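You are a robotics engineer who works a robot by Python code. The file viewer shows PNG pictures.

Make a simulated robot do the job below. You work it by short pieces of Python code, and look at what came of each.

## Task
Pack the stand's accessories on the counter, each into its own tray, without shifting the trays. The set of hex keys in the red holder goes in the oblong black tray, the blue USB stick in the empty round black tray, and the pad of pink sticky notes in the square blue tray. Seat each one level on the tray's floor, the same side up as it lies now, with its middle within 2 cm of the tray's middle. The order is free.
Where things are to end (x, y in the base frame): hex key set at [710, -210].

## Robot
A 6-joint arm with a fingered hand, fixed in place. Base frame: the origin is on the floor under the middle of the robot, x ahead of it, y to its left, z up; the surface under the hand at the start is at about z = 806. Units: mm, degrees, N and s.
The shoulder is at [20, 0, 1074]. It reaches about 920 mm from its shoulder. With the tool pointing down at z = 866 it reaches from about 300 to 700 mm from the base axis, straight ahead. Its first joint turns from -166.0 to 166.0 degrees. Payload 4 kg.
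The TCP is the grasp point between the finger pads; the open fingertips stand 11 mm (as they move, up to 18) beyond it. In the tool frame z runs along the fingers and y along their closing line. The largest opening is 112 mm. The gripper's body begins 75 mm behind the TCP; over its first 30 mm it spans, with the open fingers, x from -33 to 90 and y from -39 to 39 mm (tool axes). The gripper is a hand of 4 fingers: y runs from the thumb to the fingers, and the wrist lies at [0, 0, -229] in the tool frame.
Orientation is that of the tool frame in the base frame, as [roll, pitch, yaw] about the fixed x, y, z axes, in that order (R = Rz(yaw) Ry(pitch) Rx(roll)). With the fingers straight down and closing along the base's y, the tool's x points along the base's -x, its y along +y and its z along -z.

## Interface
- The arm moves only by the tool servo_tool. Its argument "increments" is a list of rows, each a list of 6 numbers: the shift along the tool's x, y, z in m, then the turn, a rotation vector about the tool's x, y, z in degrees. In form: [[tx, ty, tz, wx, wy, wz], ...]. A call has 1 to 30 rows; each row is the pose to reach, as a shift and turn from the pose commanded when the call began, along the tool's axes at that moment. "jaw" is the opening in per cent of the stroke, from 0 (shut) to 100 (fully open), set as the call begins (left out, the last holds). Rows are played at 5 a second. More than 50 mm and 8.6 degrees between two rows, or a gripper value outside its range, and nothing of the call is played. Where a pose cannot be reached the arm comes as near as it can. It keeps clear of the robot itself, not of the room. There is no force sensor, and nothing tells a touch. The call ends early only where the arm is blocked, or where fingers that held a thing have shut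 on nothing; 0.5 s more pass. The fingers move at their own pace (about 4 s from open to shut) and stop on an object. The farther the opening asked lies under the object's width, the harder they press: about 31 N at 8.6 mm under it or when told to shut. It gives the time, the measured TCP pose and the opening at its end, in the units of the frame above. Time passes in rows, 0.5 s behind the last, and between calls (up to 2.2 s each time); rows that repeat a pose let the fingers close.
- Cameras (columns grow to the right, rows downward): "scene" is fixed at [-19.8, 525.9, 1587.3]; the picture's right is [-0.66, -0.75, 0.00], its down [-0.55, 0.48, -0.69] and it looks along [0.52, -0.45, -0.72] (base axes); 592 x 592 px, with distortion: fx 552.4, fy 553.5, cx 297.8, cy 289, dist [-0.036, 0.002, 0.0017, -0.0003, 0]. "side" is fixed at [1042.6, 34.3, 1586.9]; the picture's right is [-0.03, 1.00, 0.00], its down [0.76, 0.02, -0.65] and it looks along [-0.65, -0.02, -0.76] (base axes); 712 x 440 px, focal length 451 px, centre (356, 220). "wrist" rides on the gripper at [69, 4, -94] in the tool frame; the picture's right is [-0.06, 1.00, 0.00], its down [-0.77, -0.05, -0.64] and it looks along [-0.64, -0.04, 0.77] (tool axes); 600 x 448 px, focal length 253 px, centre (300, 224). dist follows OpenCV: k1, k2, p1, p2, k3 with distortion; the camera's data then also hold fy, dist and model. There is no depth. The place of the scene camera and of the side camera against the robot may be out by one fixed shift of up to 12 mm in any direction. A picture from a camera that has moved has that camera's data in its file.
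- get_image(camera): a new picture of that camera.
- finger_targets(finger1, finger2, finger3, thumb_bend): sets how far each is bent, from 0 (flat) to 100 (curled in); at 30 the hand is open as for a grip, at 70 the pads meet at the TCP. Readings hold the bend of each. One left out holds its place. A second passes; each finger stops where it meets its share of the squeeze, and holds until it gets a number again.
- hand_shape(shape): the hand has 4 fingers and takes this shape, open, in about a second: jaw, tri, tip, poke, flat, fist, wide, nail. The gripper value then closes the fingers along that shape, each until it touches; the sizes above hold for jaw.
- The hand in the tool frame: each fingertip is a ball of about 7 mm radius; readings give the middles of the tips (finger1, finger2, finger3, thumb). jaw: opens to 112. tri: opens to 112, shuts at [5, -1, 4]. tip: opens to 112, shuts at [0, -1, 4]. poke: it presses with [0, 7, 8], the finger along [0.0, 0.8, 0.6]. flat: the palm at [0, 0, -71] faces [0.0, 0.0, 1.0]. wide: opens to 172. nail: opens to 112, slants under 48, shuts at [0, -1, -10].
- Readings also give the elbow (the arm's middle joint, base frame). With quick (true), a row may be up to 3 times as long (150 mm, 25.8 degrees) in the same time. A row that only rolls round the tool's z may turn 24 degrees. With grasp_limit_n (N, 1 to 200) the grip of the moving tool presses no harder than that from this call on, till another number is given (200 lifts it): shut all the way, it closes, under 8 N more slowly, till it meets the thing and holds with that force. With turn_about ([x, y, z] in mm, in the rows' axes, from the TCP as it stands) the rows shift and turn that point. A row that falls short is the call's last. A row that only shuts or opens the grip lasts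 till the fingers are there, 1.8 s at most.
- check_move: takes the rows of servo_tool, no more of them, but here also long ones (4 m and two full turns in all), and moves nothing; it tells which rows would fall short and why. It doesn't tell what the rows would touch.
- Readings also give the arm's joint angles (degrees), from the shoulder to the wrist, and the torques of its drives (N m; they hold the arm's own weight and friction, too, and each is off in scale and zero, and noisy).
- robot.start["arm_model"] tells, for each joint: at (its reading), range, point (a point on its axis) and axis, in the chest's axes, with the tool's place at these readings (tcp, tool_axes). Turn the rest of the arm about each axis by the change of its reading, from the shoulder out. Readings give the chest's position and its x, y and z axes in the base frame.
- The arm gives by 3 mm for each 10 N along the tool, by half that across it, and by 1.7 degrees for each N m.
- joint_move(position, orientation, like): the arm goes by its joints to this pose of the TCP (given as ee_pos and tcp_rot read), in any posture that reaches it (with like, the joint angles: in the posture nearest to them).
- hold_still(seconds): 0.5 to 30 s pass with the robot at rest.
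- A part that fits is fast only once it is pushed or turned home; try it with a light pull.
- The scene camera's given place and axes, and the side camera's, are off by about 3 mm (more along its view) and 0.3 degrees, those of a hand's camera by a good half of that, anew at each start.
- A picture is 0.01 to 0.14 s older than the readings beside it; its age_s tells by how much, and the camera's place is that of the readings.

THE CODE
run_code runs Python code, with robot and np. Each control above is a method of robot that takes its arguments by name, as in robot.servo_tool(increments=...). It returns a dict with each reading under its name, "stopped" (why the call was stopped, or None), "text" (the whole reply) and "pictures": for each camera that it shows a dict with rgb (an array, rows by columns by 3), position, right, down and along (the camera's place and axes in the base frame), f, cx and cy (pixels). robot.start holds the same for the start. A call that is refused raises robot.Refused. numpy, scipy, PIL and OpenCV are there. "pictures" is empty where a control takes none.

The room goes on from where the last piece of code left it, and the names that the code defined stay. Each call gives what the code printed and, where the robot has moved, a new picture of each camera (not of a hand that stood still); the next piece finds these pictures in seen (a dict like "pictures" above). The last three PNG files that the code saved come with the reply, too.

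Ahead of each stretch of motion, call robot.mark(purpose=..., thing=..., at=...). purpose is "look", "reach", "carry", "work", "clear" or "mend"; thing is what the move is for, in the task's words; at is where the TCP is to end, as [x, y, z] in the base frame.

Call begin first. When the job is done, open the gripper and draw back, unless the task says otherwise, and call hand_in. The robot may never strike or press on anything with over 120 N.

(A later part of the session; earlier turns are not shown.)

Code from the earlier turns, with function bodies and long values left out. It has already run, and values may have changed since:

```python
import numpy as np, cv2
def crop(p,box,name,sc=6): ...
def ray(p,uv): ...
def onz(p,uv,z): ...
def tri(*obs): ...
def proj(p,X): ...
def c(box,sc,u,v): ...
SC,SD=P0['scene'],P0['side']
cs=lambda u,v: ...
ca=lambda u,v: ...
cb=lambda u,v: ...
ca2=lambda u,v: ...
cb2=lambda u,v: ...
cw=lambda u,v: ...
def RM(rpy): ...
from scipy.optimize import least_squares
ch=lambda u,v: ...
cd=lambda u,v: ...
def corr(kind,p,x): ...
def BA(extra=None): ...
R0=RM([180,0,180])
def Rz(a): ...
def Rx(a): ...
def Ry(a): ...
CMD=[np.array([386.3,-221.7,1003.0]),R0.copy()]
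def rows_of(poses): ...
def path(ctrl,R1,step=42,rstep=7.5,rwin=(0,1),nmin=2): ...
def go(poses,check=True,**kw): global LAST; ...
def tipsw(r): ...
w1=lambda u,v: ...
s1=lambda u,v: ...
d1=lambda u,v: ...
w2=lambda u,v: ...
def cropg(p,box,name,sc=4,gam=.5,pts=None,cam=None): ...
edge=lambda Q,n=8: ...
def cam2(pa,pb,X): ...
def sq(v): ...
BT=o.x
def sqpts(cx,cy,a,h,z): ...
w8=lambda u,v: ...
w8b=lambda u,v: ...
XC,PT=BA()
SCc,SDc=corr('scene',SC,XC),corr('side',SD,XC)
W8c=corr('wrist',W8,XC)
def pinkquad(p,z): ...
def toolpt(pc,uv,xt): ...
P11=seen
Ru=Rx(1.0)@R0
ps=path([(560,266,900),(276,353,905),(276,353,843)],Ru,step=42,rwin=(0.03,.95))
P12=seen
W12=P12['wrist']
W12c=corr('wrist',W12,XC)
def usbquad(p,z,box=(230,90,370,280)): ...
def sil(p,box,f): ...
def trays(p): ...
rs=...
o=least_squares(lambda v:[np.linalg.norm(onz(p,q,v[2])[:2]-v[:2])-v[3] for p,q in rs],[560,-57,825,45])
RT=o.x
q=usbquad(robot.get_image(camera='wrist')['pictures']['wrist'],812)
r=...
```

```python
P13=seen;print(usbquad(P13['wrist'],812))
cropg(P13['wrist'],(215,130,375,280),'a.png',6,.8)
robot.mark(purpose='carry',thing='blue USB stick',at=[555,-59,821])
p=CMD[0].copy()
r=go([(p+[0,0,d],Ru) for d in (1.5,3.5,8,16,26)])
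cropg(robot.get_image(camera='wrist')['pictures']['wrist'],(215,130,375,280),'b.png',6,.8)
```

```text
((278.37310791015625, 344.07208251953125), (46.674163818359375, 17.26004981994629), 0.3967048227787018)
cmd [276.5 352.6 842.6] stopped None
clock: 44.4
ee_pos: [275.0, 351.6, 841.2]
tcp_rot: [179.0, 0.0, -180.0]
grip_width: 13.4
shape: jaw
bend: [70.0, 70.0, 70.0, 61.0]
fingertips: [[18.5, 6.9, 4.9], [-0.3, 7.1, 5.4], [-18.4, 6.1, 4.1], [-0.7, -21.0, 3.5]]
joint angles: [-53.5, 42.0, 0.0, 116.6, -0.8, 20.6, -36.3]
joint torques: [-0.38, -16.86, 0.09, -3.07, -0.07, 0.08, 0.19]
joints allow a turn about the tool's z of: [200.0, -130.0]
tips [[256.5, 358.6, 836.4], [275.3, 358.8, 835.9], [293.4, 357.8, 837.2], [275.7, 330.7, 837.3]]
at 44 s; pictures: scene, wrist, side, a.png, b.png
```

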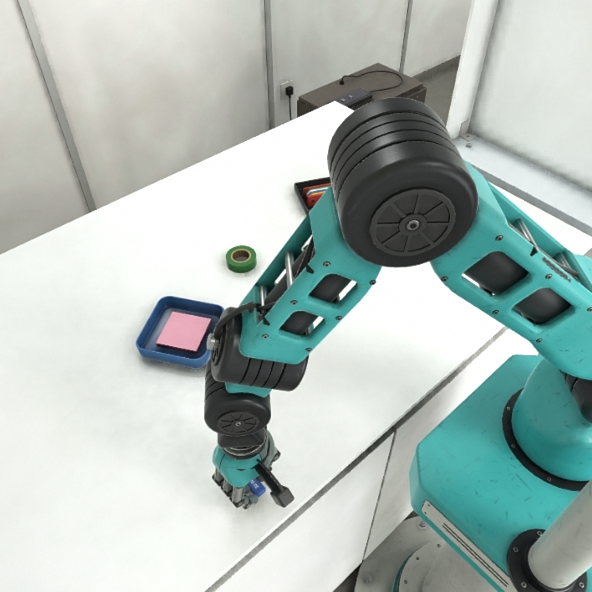

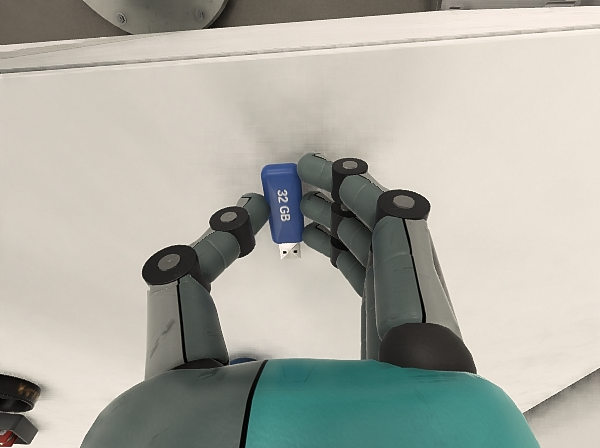

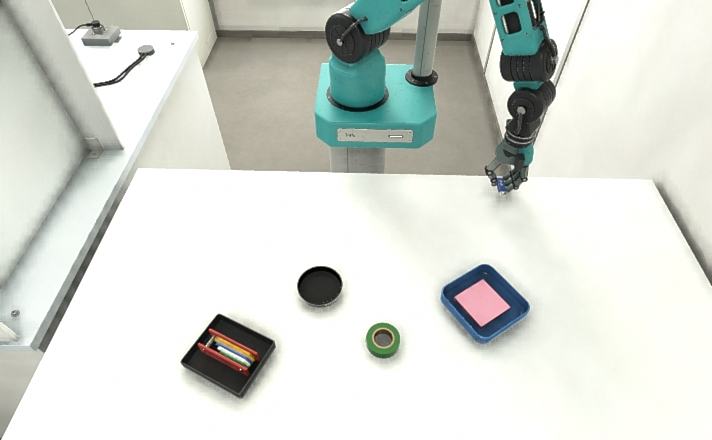

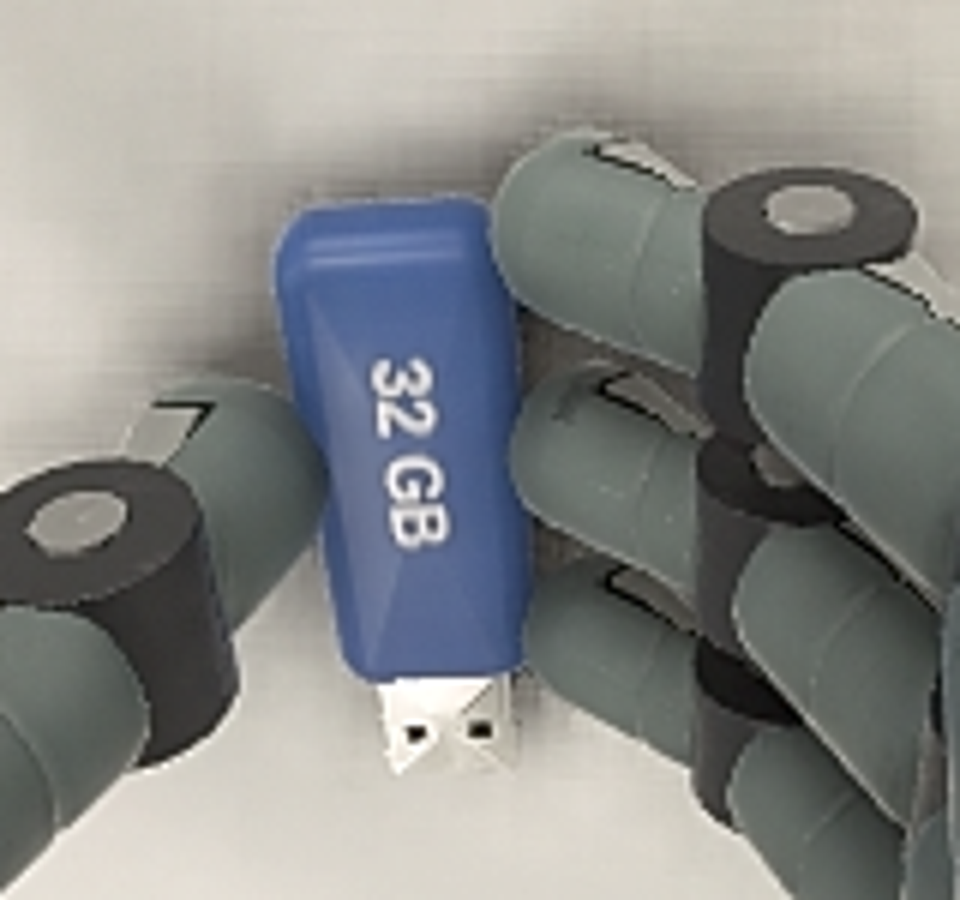

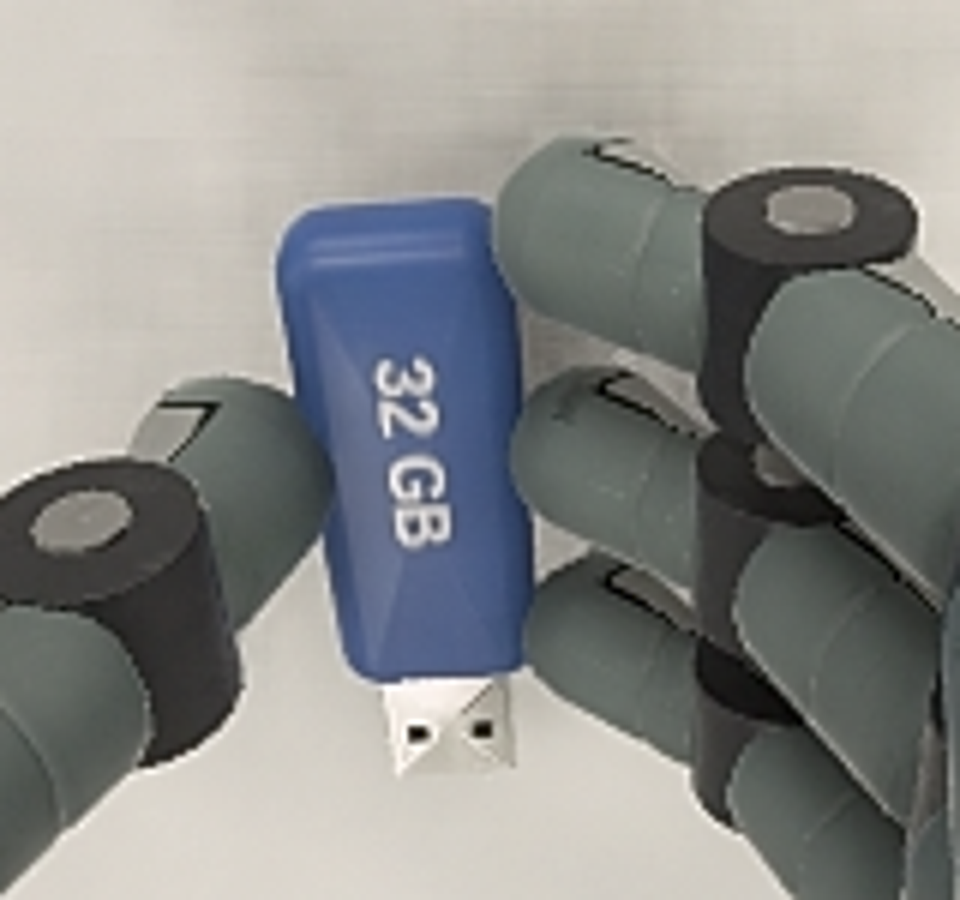

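```python
tx,ty=RT[0]-3,RT[1]+3.5
robot.mark(purpose='carry',thing='blue USB stick',at=[float(tx),float(ty),821])
ps=path([(277,352,890),(tx,ty,905),(tx,ty,850)],Ru,step=42)
print(len(ps))
r=go(ps)
```

```text
18
cmd [556.89 -55.7  850.  ] stopped None
clock: 48.2
ee_pos: [554.1, -55.5, 848.8]
tcp_rot: [179.2, 0.1, -180.0]
grip_width: 13.4
shape: jaw
bend: [70.0, 70.0, 70.0, 61.0]
fingertips: [[18.5, 6.9, 4.9], [-0.3, 7.1, 5.4], [-18.4, 6.1, 4.1], [-0.7, -21.0, 3.5]]
joint angles: [6.4, 50.5, 0.0, 91.6, -1.1, 37.9, -95.9]
joint torques: [-0.41, -20.81, -0.13, -3.85, 0.06, -0.06, 0.18]
joints allow a turn about the tool's z of: [260.0, -70.0]
tips [[535.6, -48.5, 844.0], [554.4, -48.3, 843.5], [572.5, -49.3, 844.8], [554.8, -76.4, 845.0]]
at 48 s; pictures: scene, wrist, side
```

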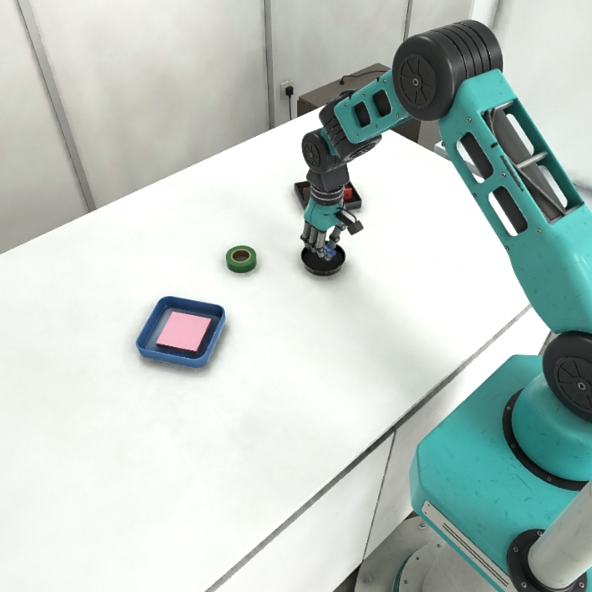

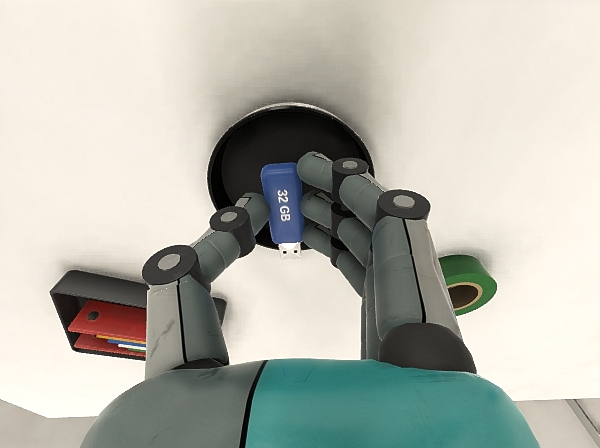

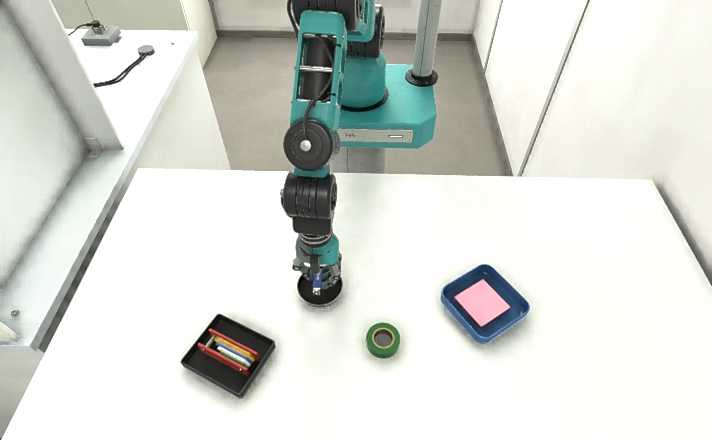

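```python
P14=seen;W14=P14['wrist'];W14c=corr('wrist',W14,XC);print(W14['position'])
an=np.radians(np.arange(0,360,10));circ=lambda R,z:np.c_[RT[0]+R*np.cos(an),RT[1]+R*np.sin(an),z+0*an]
cropg(W14,(190,85,400,275),'a.png',6,.5,np.r_[circ(RT[3],RT[2]),circ(40,808)],W14c)
print(usbquad(W14,843.2))
```

```text
[485.4 -51.7 943.6]
((556.3394775390625, -62.90108108520508), (17.222759246826172, 46.57802200317383), 89.95692443847656)
at 48 s; pictures: a.png
```

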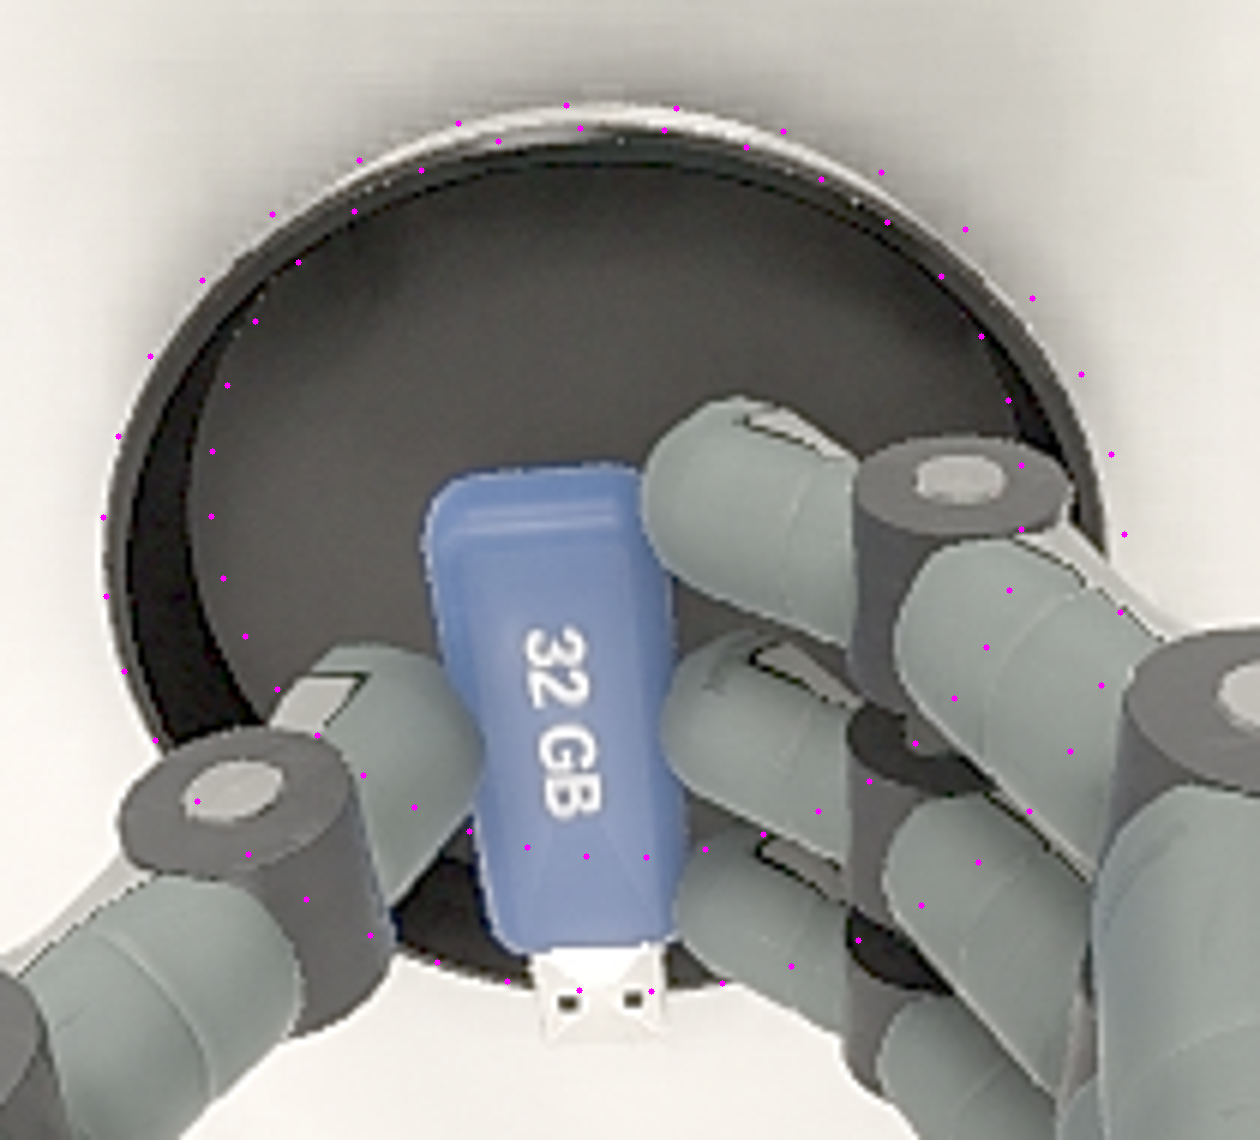

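```python
t3=np.array([558.2,-57.0,821.0])
robot.mark(purpose='carry',thing='blue USB stick',at=[float(v) for v in t3])
r=go(path([t3+[0,0,15],t3],Ru,step=10))
```

```text
cmd [558.2 -57.  821. ] stopped None
clock: 49.4
ee_pos: [557.5, -56.7, 823.7]
tcp_rot: [179.3, 0.2, 179.9]
grip_width: 13.5
shape: jaw
bend: [69.0, 69.0, 70.0, 61.0]
fingertips: [[19.6, 7.0, 3.6], [-0.3, 7.1, 5.4], [-18.4, 6.1, 4.1], [-0.7, -21.0, 3.5]]
joint angles: [6.5, 53.5, 0.0, 90.6, -0.9, 35.7, -96.0]
joint torques: [-0.73, -16.66, -0.05, -2.38, -0.04, -0.33, 0.18]
joints allow a turn about the tool's z of: [260.0, -70.0]
tips [[537.9, -49.6, 820.1], [557.8, -49.5, 818.4], [575.9, -50.6, 819.7], [558.2, -77.7, 819.9]]
at 49 s; pictures: scene, wrist, side
```

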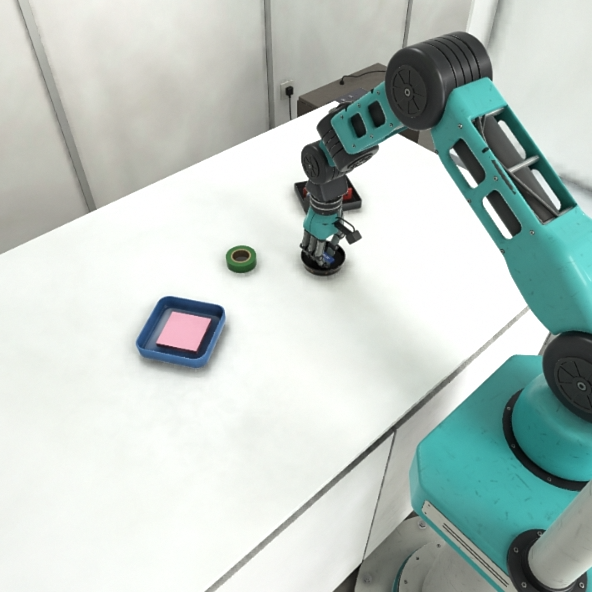

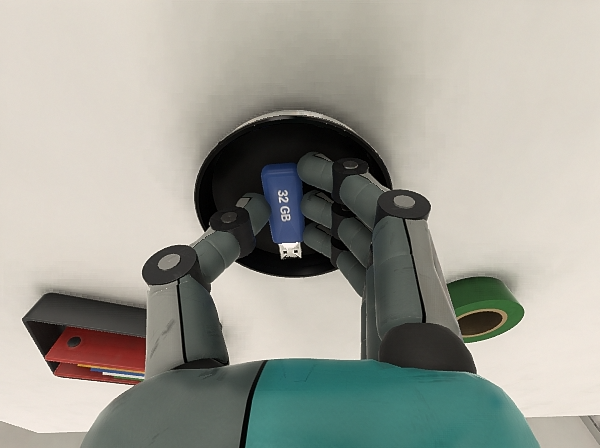

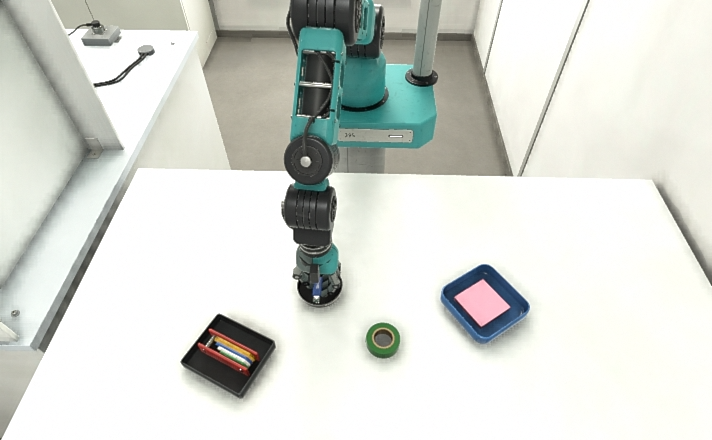

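```python
robot.mark(purpose='clear',thing='blue USB stick',at=[558,-57,824.5])
r=go([(np.array([558.2,-57,824.7]),Ru)],check=False)
r=robot.finger_targets(finger1=66,finger2=66,finger3=66,thumb_bend=56.5);print(r['text'])
```

```text
cmd [558.2 -57.  824.7] stopped None
clock: 50.0
ee_pos: [558.9, -56.6, 825.0]
tcp_rot: [179.3, 0.1, -180.0]
grip_width: 13.4
shape: jaw
bend: [69.0, 69.0, 70.0, 61.0]
fingertips: [[19.6, 6.9, 6.0], [-0.3, 7.1, 5.4], [-18.4, 6.1, 4.1], [-0.7, -21.0, 3.5]]
joint angles: [6.4, 53.4, 0.0, 90.8, -0.9, 35.7, -96.0]
joint torques: [-0.2, -20.14, 0.02, -3.54, -0.18, -0.03, 0.21]
joints allow a turn about the tool's z of: [260.0, -70.0]
tips [[539.3, -49.6, 819.1], [559.2, -49.4, 819.7], [577.3, -50.5, 821.0], [559.6, -77.6, 821.2]]
clock: 51.3
ee_pos: [558.7, -56.6, 824.9]
tcp_rot: [179.2, 0.1, -180.0]
grip_width: 30.2
shape: fingers
bend: [66.0, 66.0, 66.0, 55.0]
fingertips: [[18.7, 12.1, 4.1], [-0.3, 11.3, 5.1], [-19.2, 11.8, 3.4], [-0.8, -29.1, 3.3]]
joint angles: [6.5, 53.4, 0.0, 90.8, -1.0, 35.7, -96.0]
joint torques: [-0.64, -20.66, -0.02, -3.85, -0.02, 0.1, 0.16]
elbow: [352.3, -36.5, 1275.2]
chest position: [-1.0, 1.2, 1073.5]
chest axes: [[1.0, 0.0, 0.0], [0.0, 1.0, 0.0], [0.0, 0.0, 1.0]]
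at 51 s; pictures: scene, wrist, side
```

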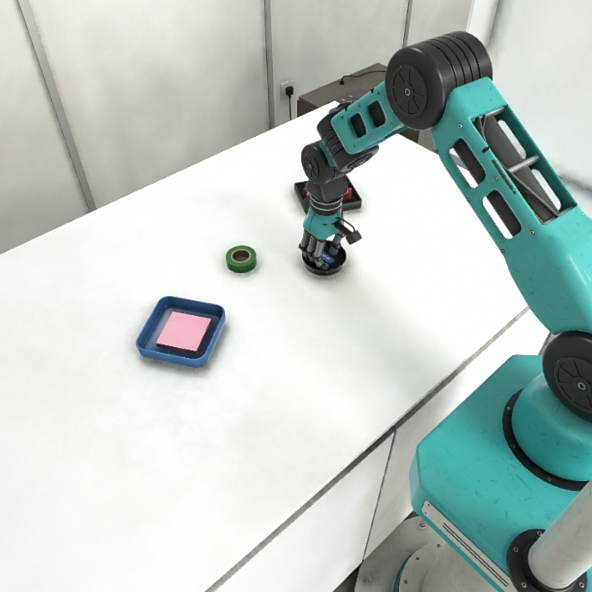

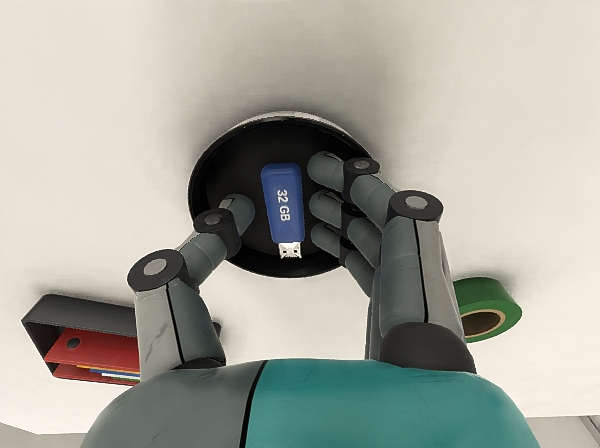

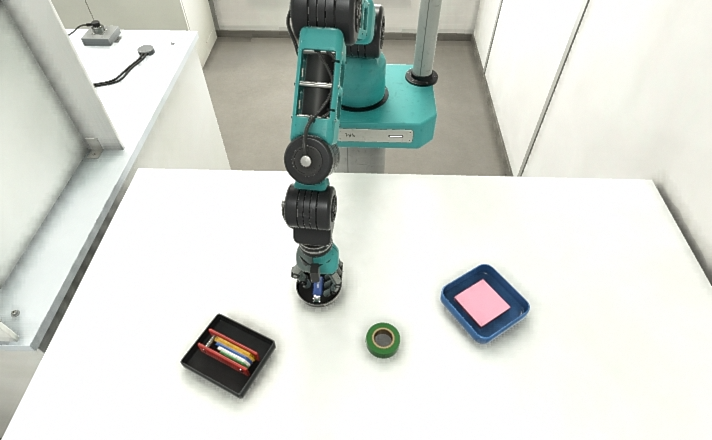

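```python
robot.mark(purpose='clear',thing='blue USB stick',at=[460,-110,985])
r=go(path([(558,-56,868)],Ru,step=18))
W15=robot.get_image(camera='wrist')['pictures']['wrist'];q=usbquad(W15,817.5);print(q)
cropg(W15,(190,60,400,250),'a.png',6,.6)
if r['grip_width']>25 and np.linalg.norm(np.array(q[0])-[560,-64])<6:
    r=go(path([(556,-56,930),(460,-110,985)],R0,step=34),jaw=100,grasp_limit_n=200)
```

```text
cmd [558. -56. 868.] stopped None
clock: 52.6
ee_pos: [556.8, -53.8, 867.2]
tcp_rot: [179.2, 0.1, -180.0]
grip_width: 28.8
shape: fingers
bend: [66.0, 66.0, 66.0, 56.0]
fingertips: [[18.7, 12.1, 4.1], [-0.3, 11.3, 5.1], [-19.2, 11.8, 3.4], [-0.1, -27.2, 2.8]]
joint angles: [6.4, 48.8, 0.0, 90.9, -1.1, 40.3, -95.8]
joint torques: [-0.72, -20.23, 0.1, -4.14, -0.07, -0.09, 0.19]
joints allow a turn about the tool's z of: [260.0, -70.0]
tips [[538.1, -41.6, 863.2], [557.1, -42.4, 862.3], [576.0, -42.0, 864.0], [556.9, -81.0, 864.0]]
((559.8776245117188, -63.04048538208008), (17.782794952392578, 45.02992630004883), 89.54155731201172)
cmd [ 460. -110.  985.] stopped None
clock: 54.5
ee_pos: [460.7, -110.6, 984.7]
tcp_rot: [179.9, -0.2, 179.9]
grip_width: 111.3
shape: jaw
bend: [30.0, 30.0, 30.0, 30.0]
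fingertips: [[18.7, 63.0, 3.9], [-0.2, 63.2, 3.9], [-18.8, 63.1, 4.3], [-0.4, -63.4, 3.1]]
joint angles: [14.2, 27.9, 0.0, 107.0, -0.1, 45.4, -104.2]
joint torques: [-0.21, -15.52, -0.08, -4.51, 0.06, 0.14, 0.14]
joints allow a turn about the tool's z of: [270.0, -60.0]
tips [[442.1, -47.6, 981.0], [461.0, -47.4, 980.9], [479.6, -47.5, 980.4], [461.0, -174.0, 981.5]]
at 54 s; pictures: scene, wrist, side, a.png
```

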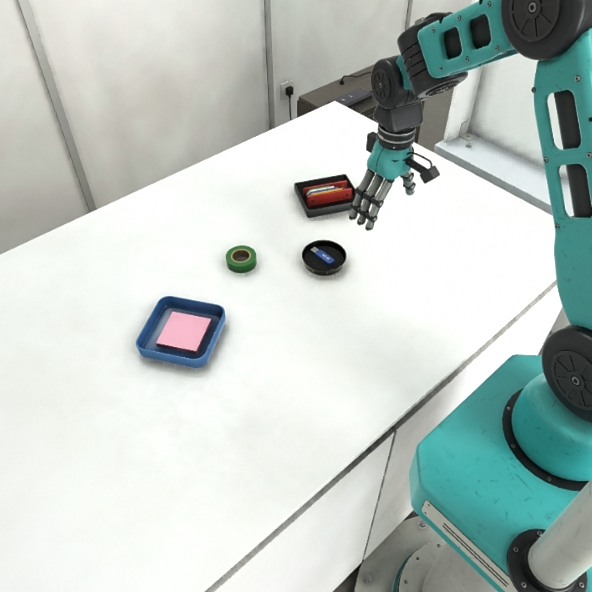

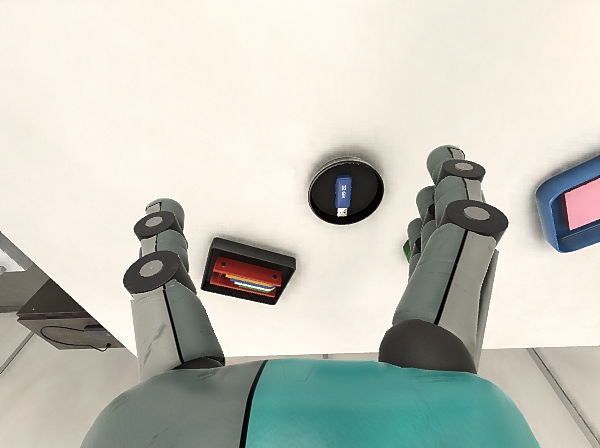

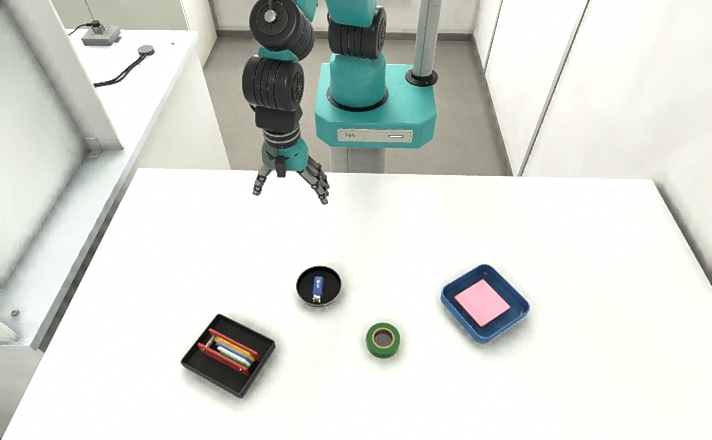

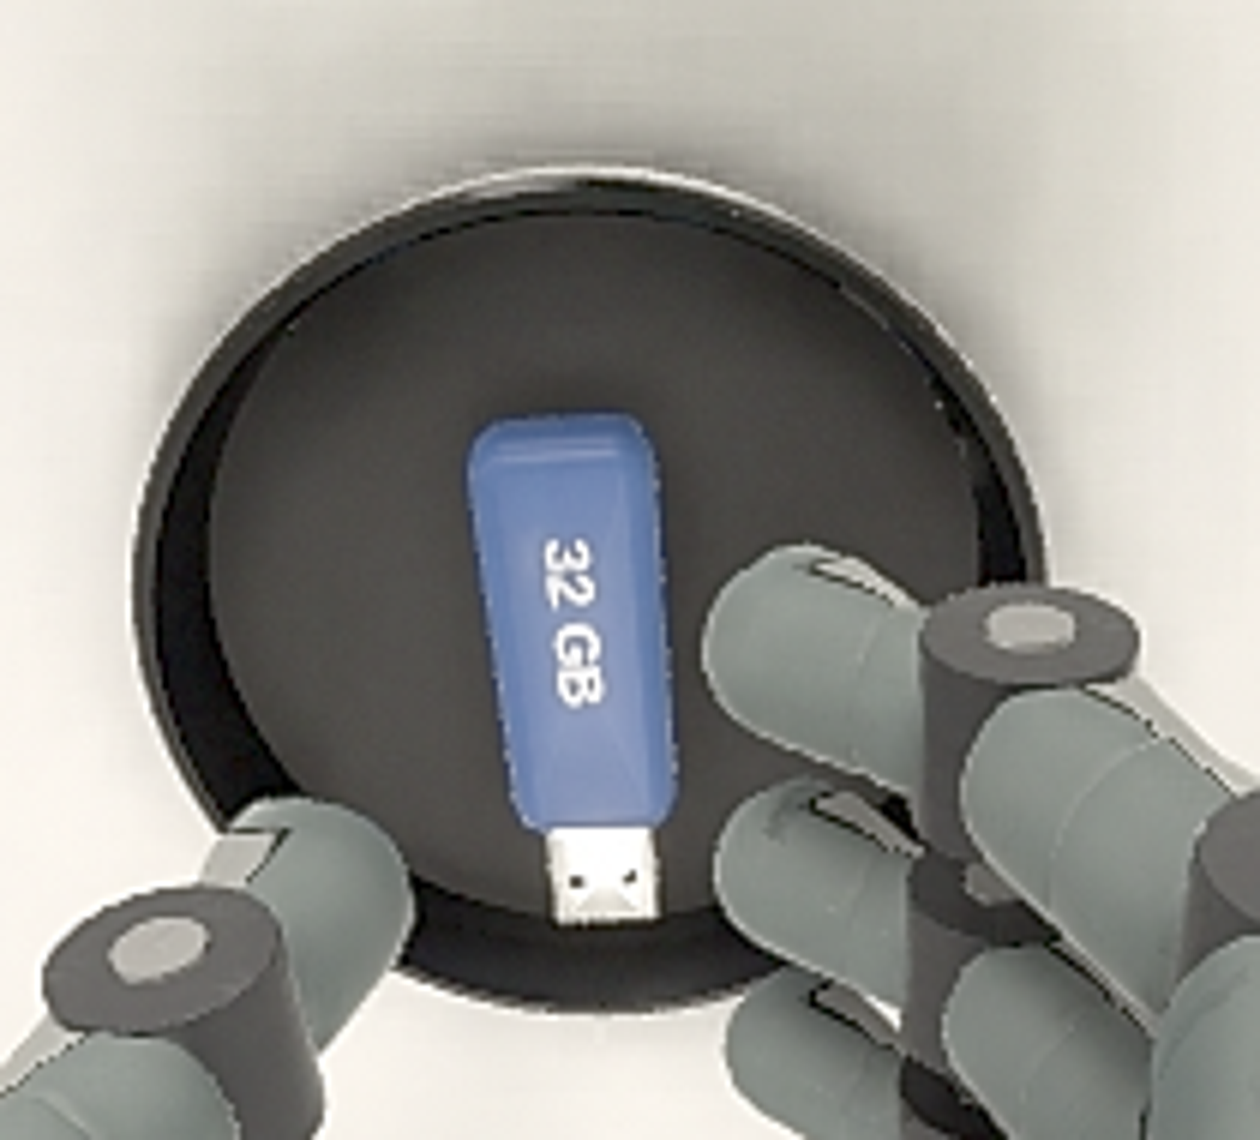

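```python
PF=seen
for n,a,b in zip(('blue','oblong','round','tape'),trays(SD),trays(PF['side'])):
    print(n,(onz(SDc,b[:2],820)-onz(SDc,a[:2],820)).round(1))
print('pad',pinkquad(P11['wrist'],818)[0],'tray',BT[:2])
W15c=corr('wrist',W15,XC);w15=lambda u,v:c((190,60),6,u,v)
print('stick ends',onz(W15c,w15(560,445),819),onz(W15c,w15(607,922),818),'tray',RT[:2])
cropg(PF['side'],(170,250,540,405),'a.png',4,.8)
cropg(PF['scene'],(125,160,375,380),'b.png',5,.8)
```

```text
blue [ 1.4  0.4 -0. ]
oblong [0.3 0.1 0. ]
round [-0.1 -2.1  0. ]
tape [ 0.1 -0.   0. ]
pad (586.2048950195312, 258.6764831542969) tray [586.14 260.95]
stick ends [539.22 -62.64 819.  ] [596.   -63.08 818.  ] tray [559.89 -59.2 ]
at 54 s; pictures: a.png, b.png
```

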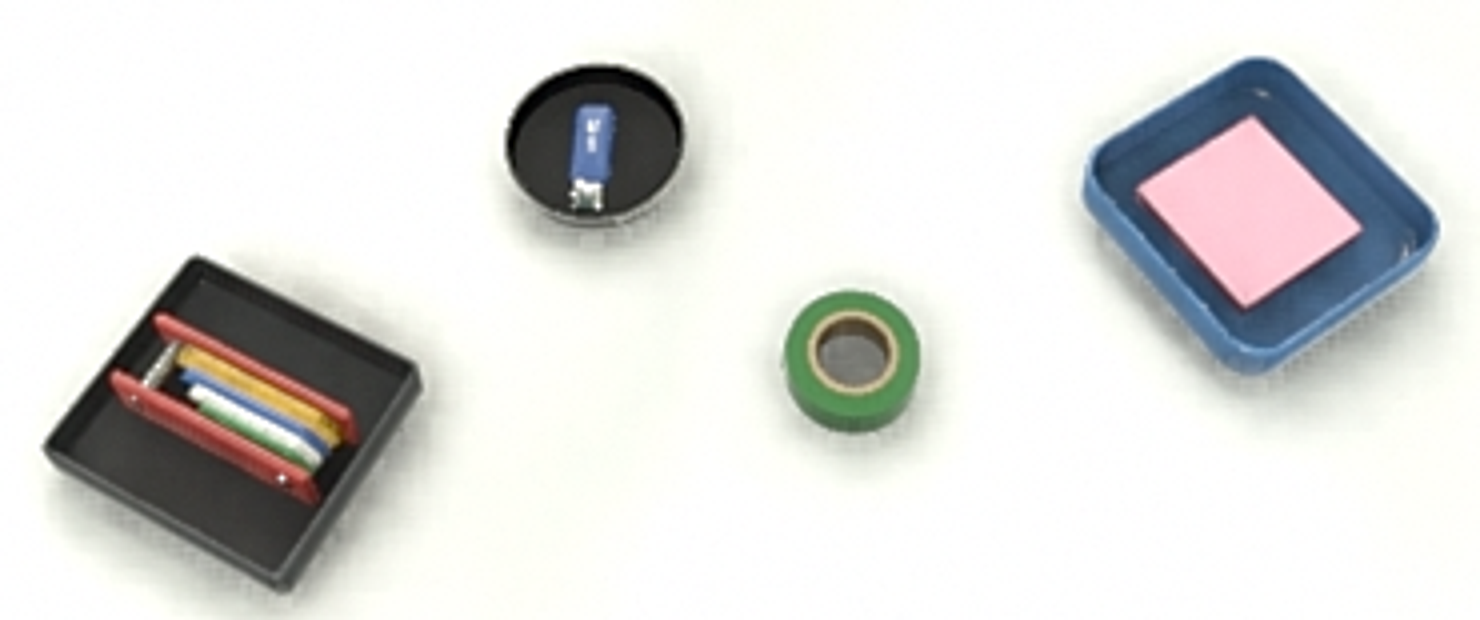

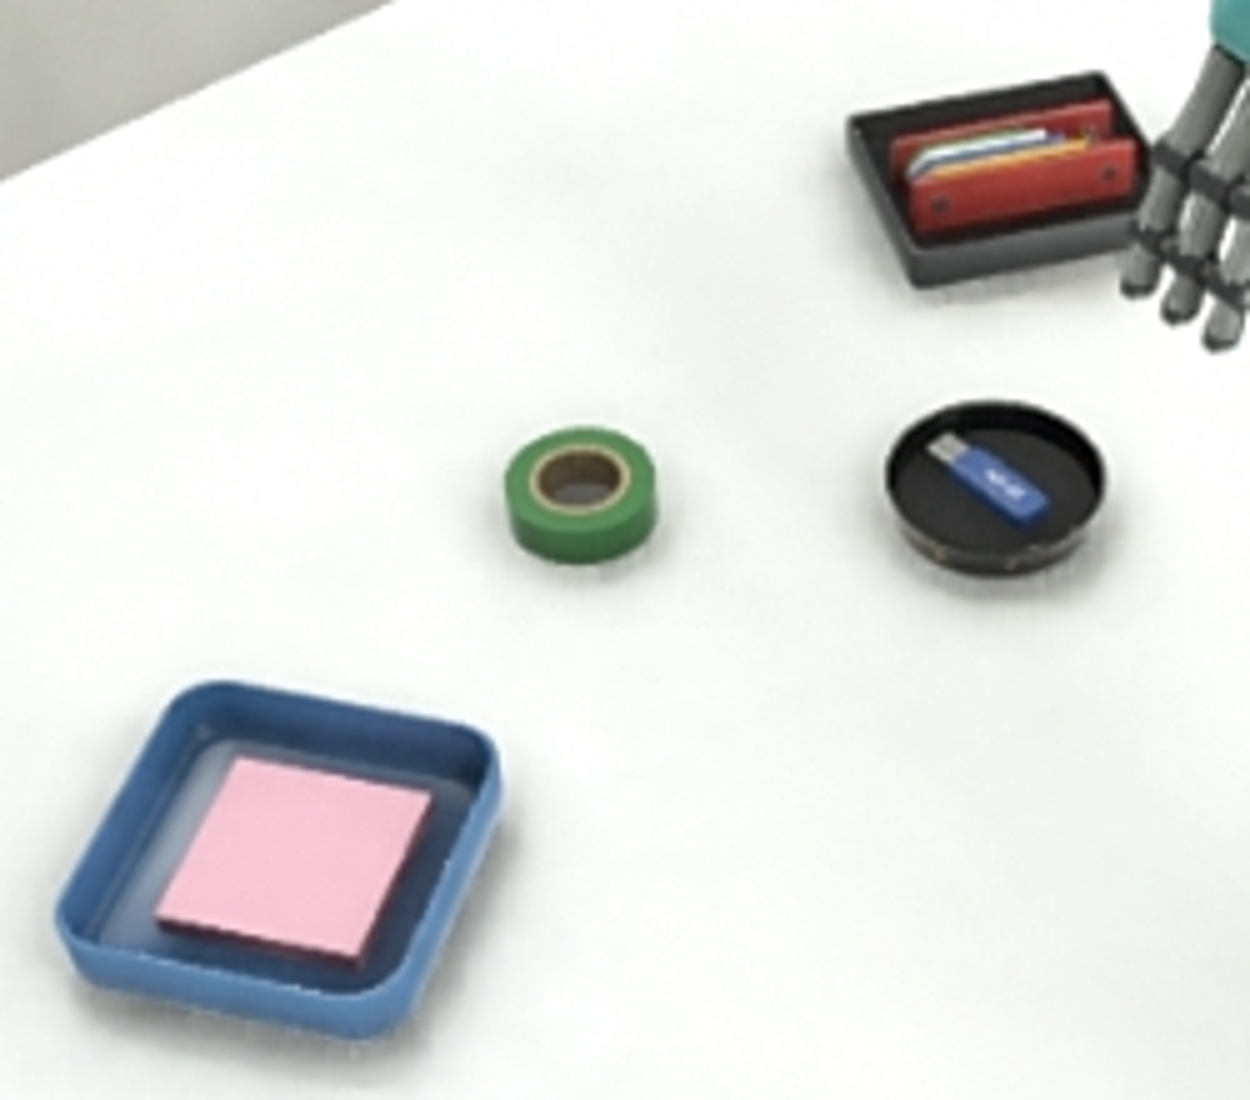

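Request:
hand_in()

```text
Handed in.
```

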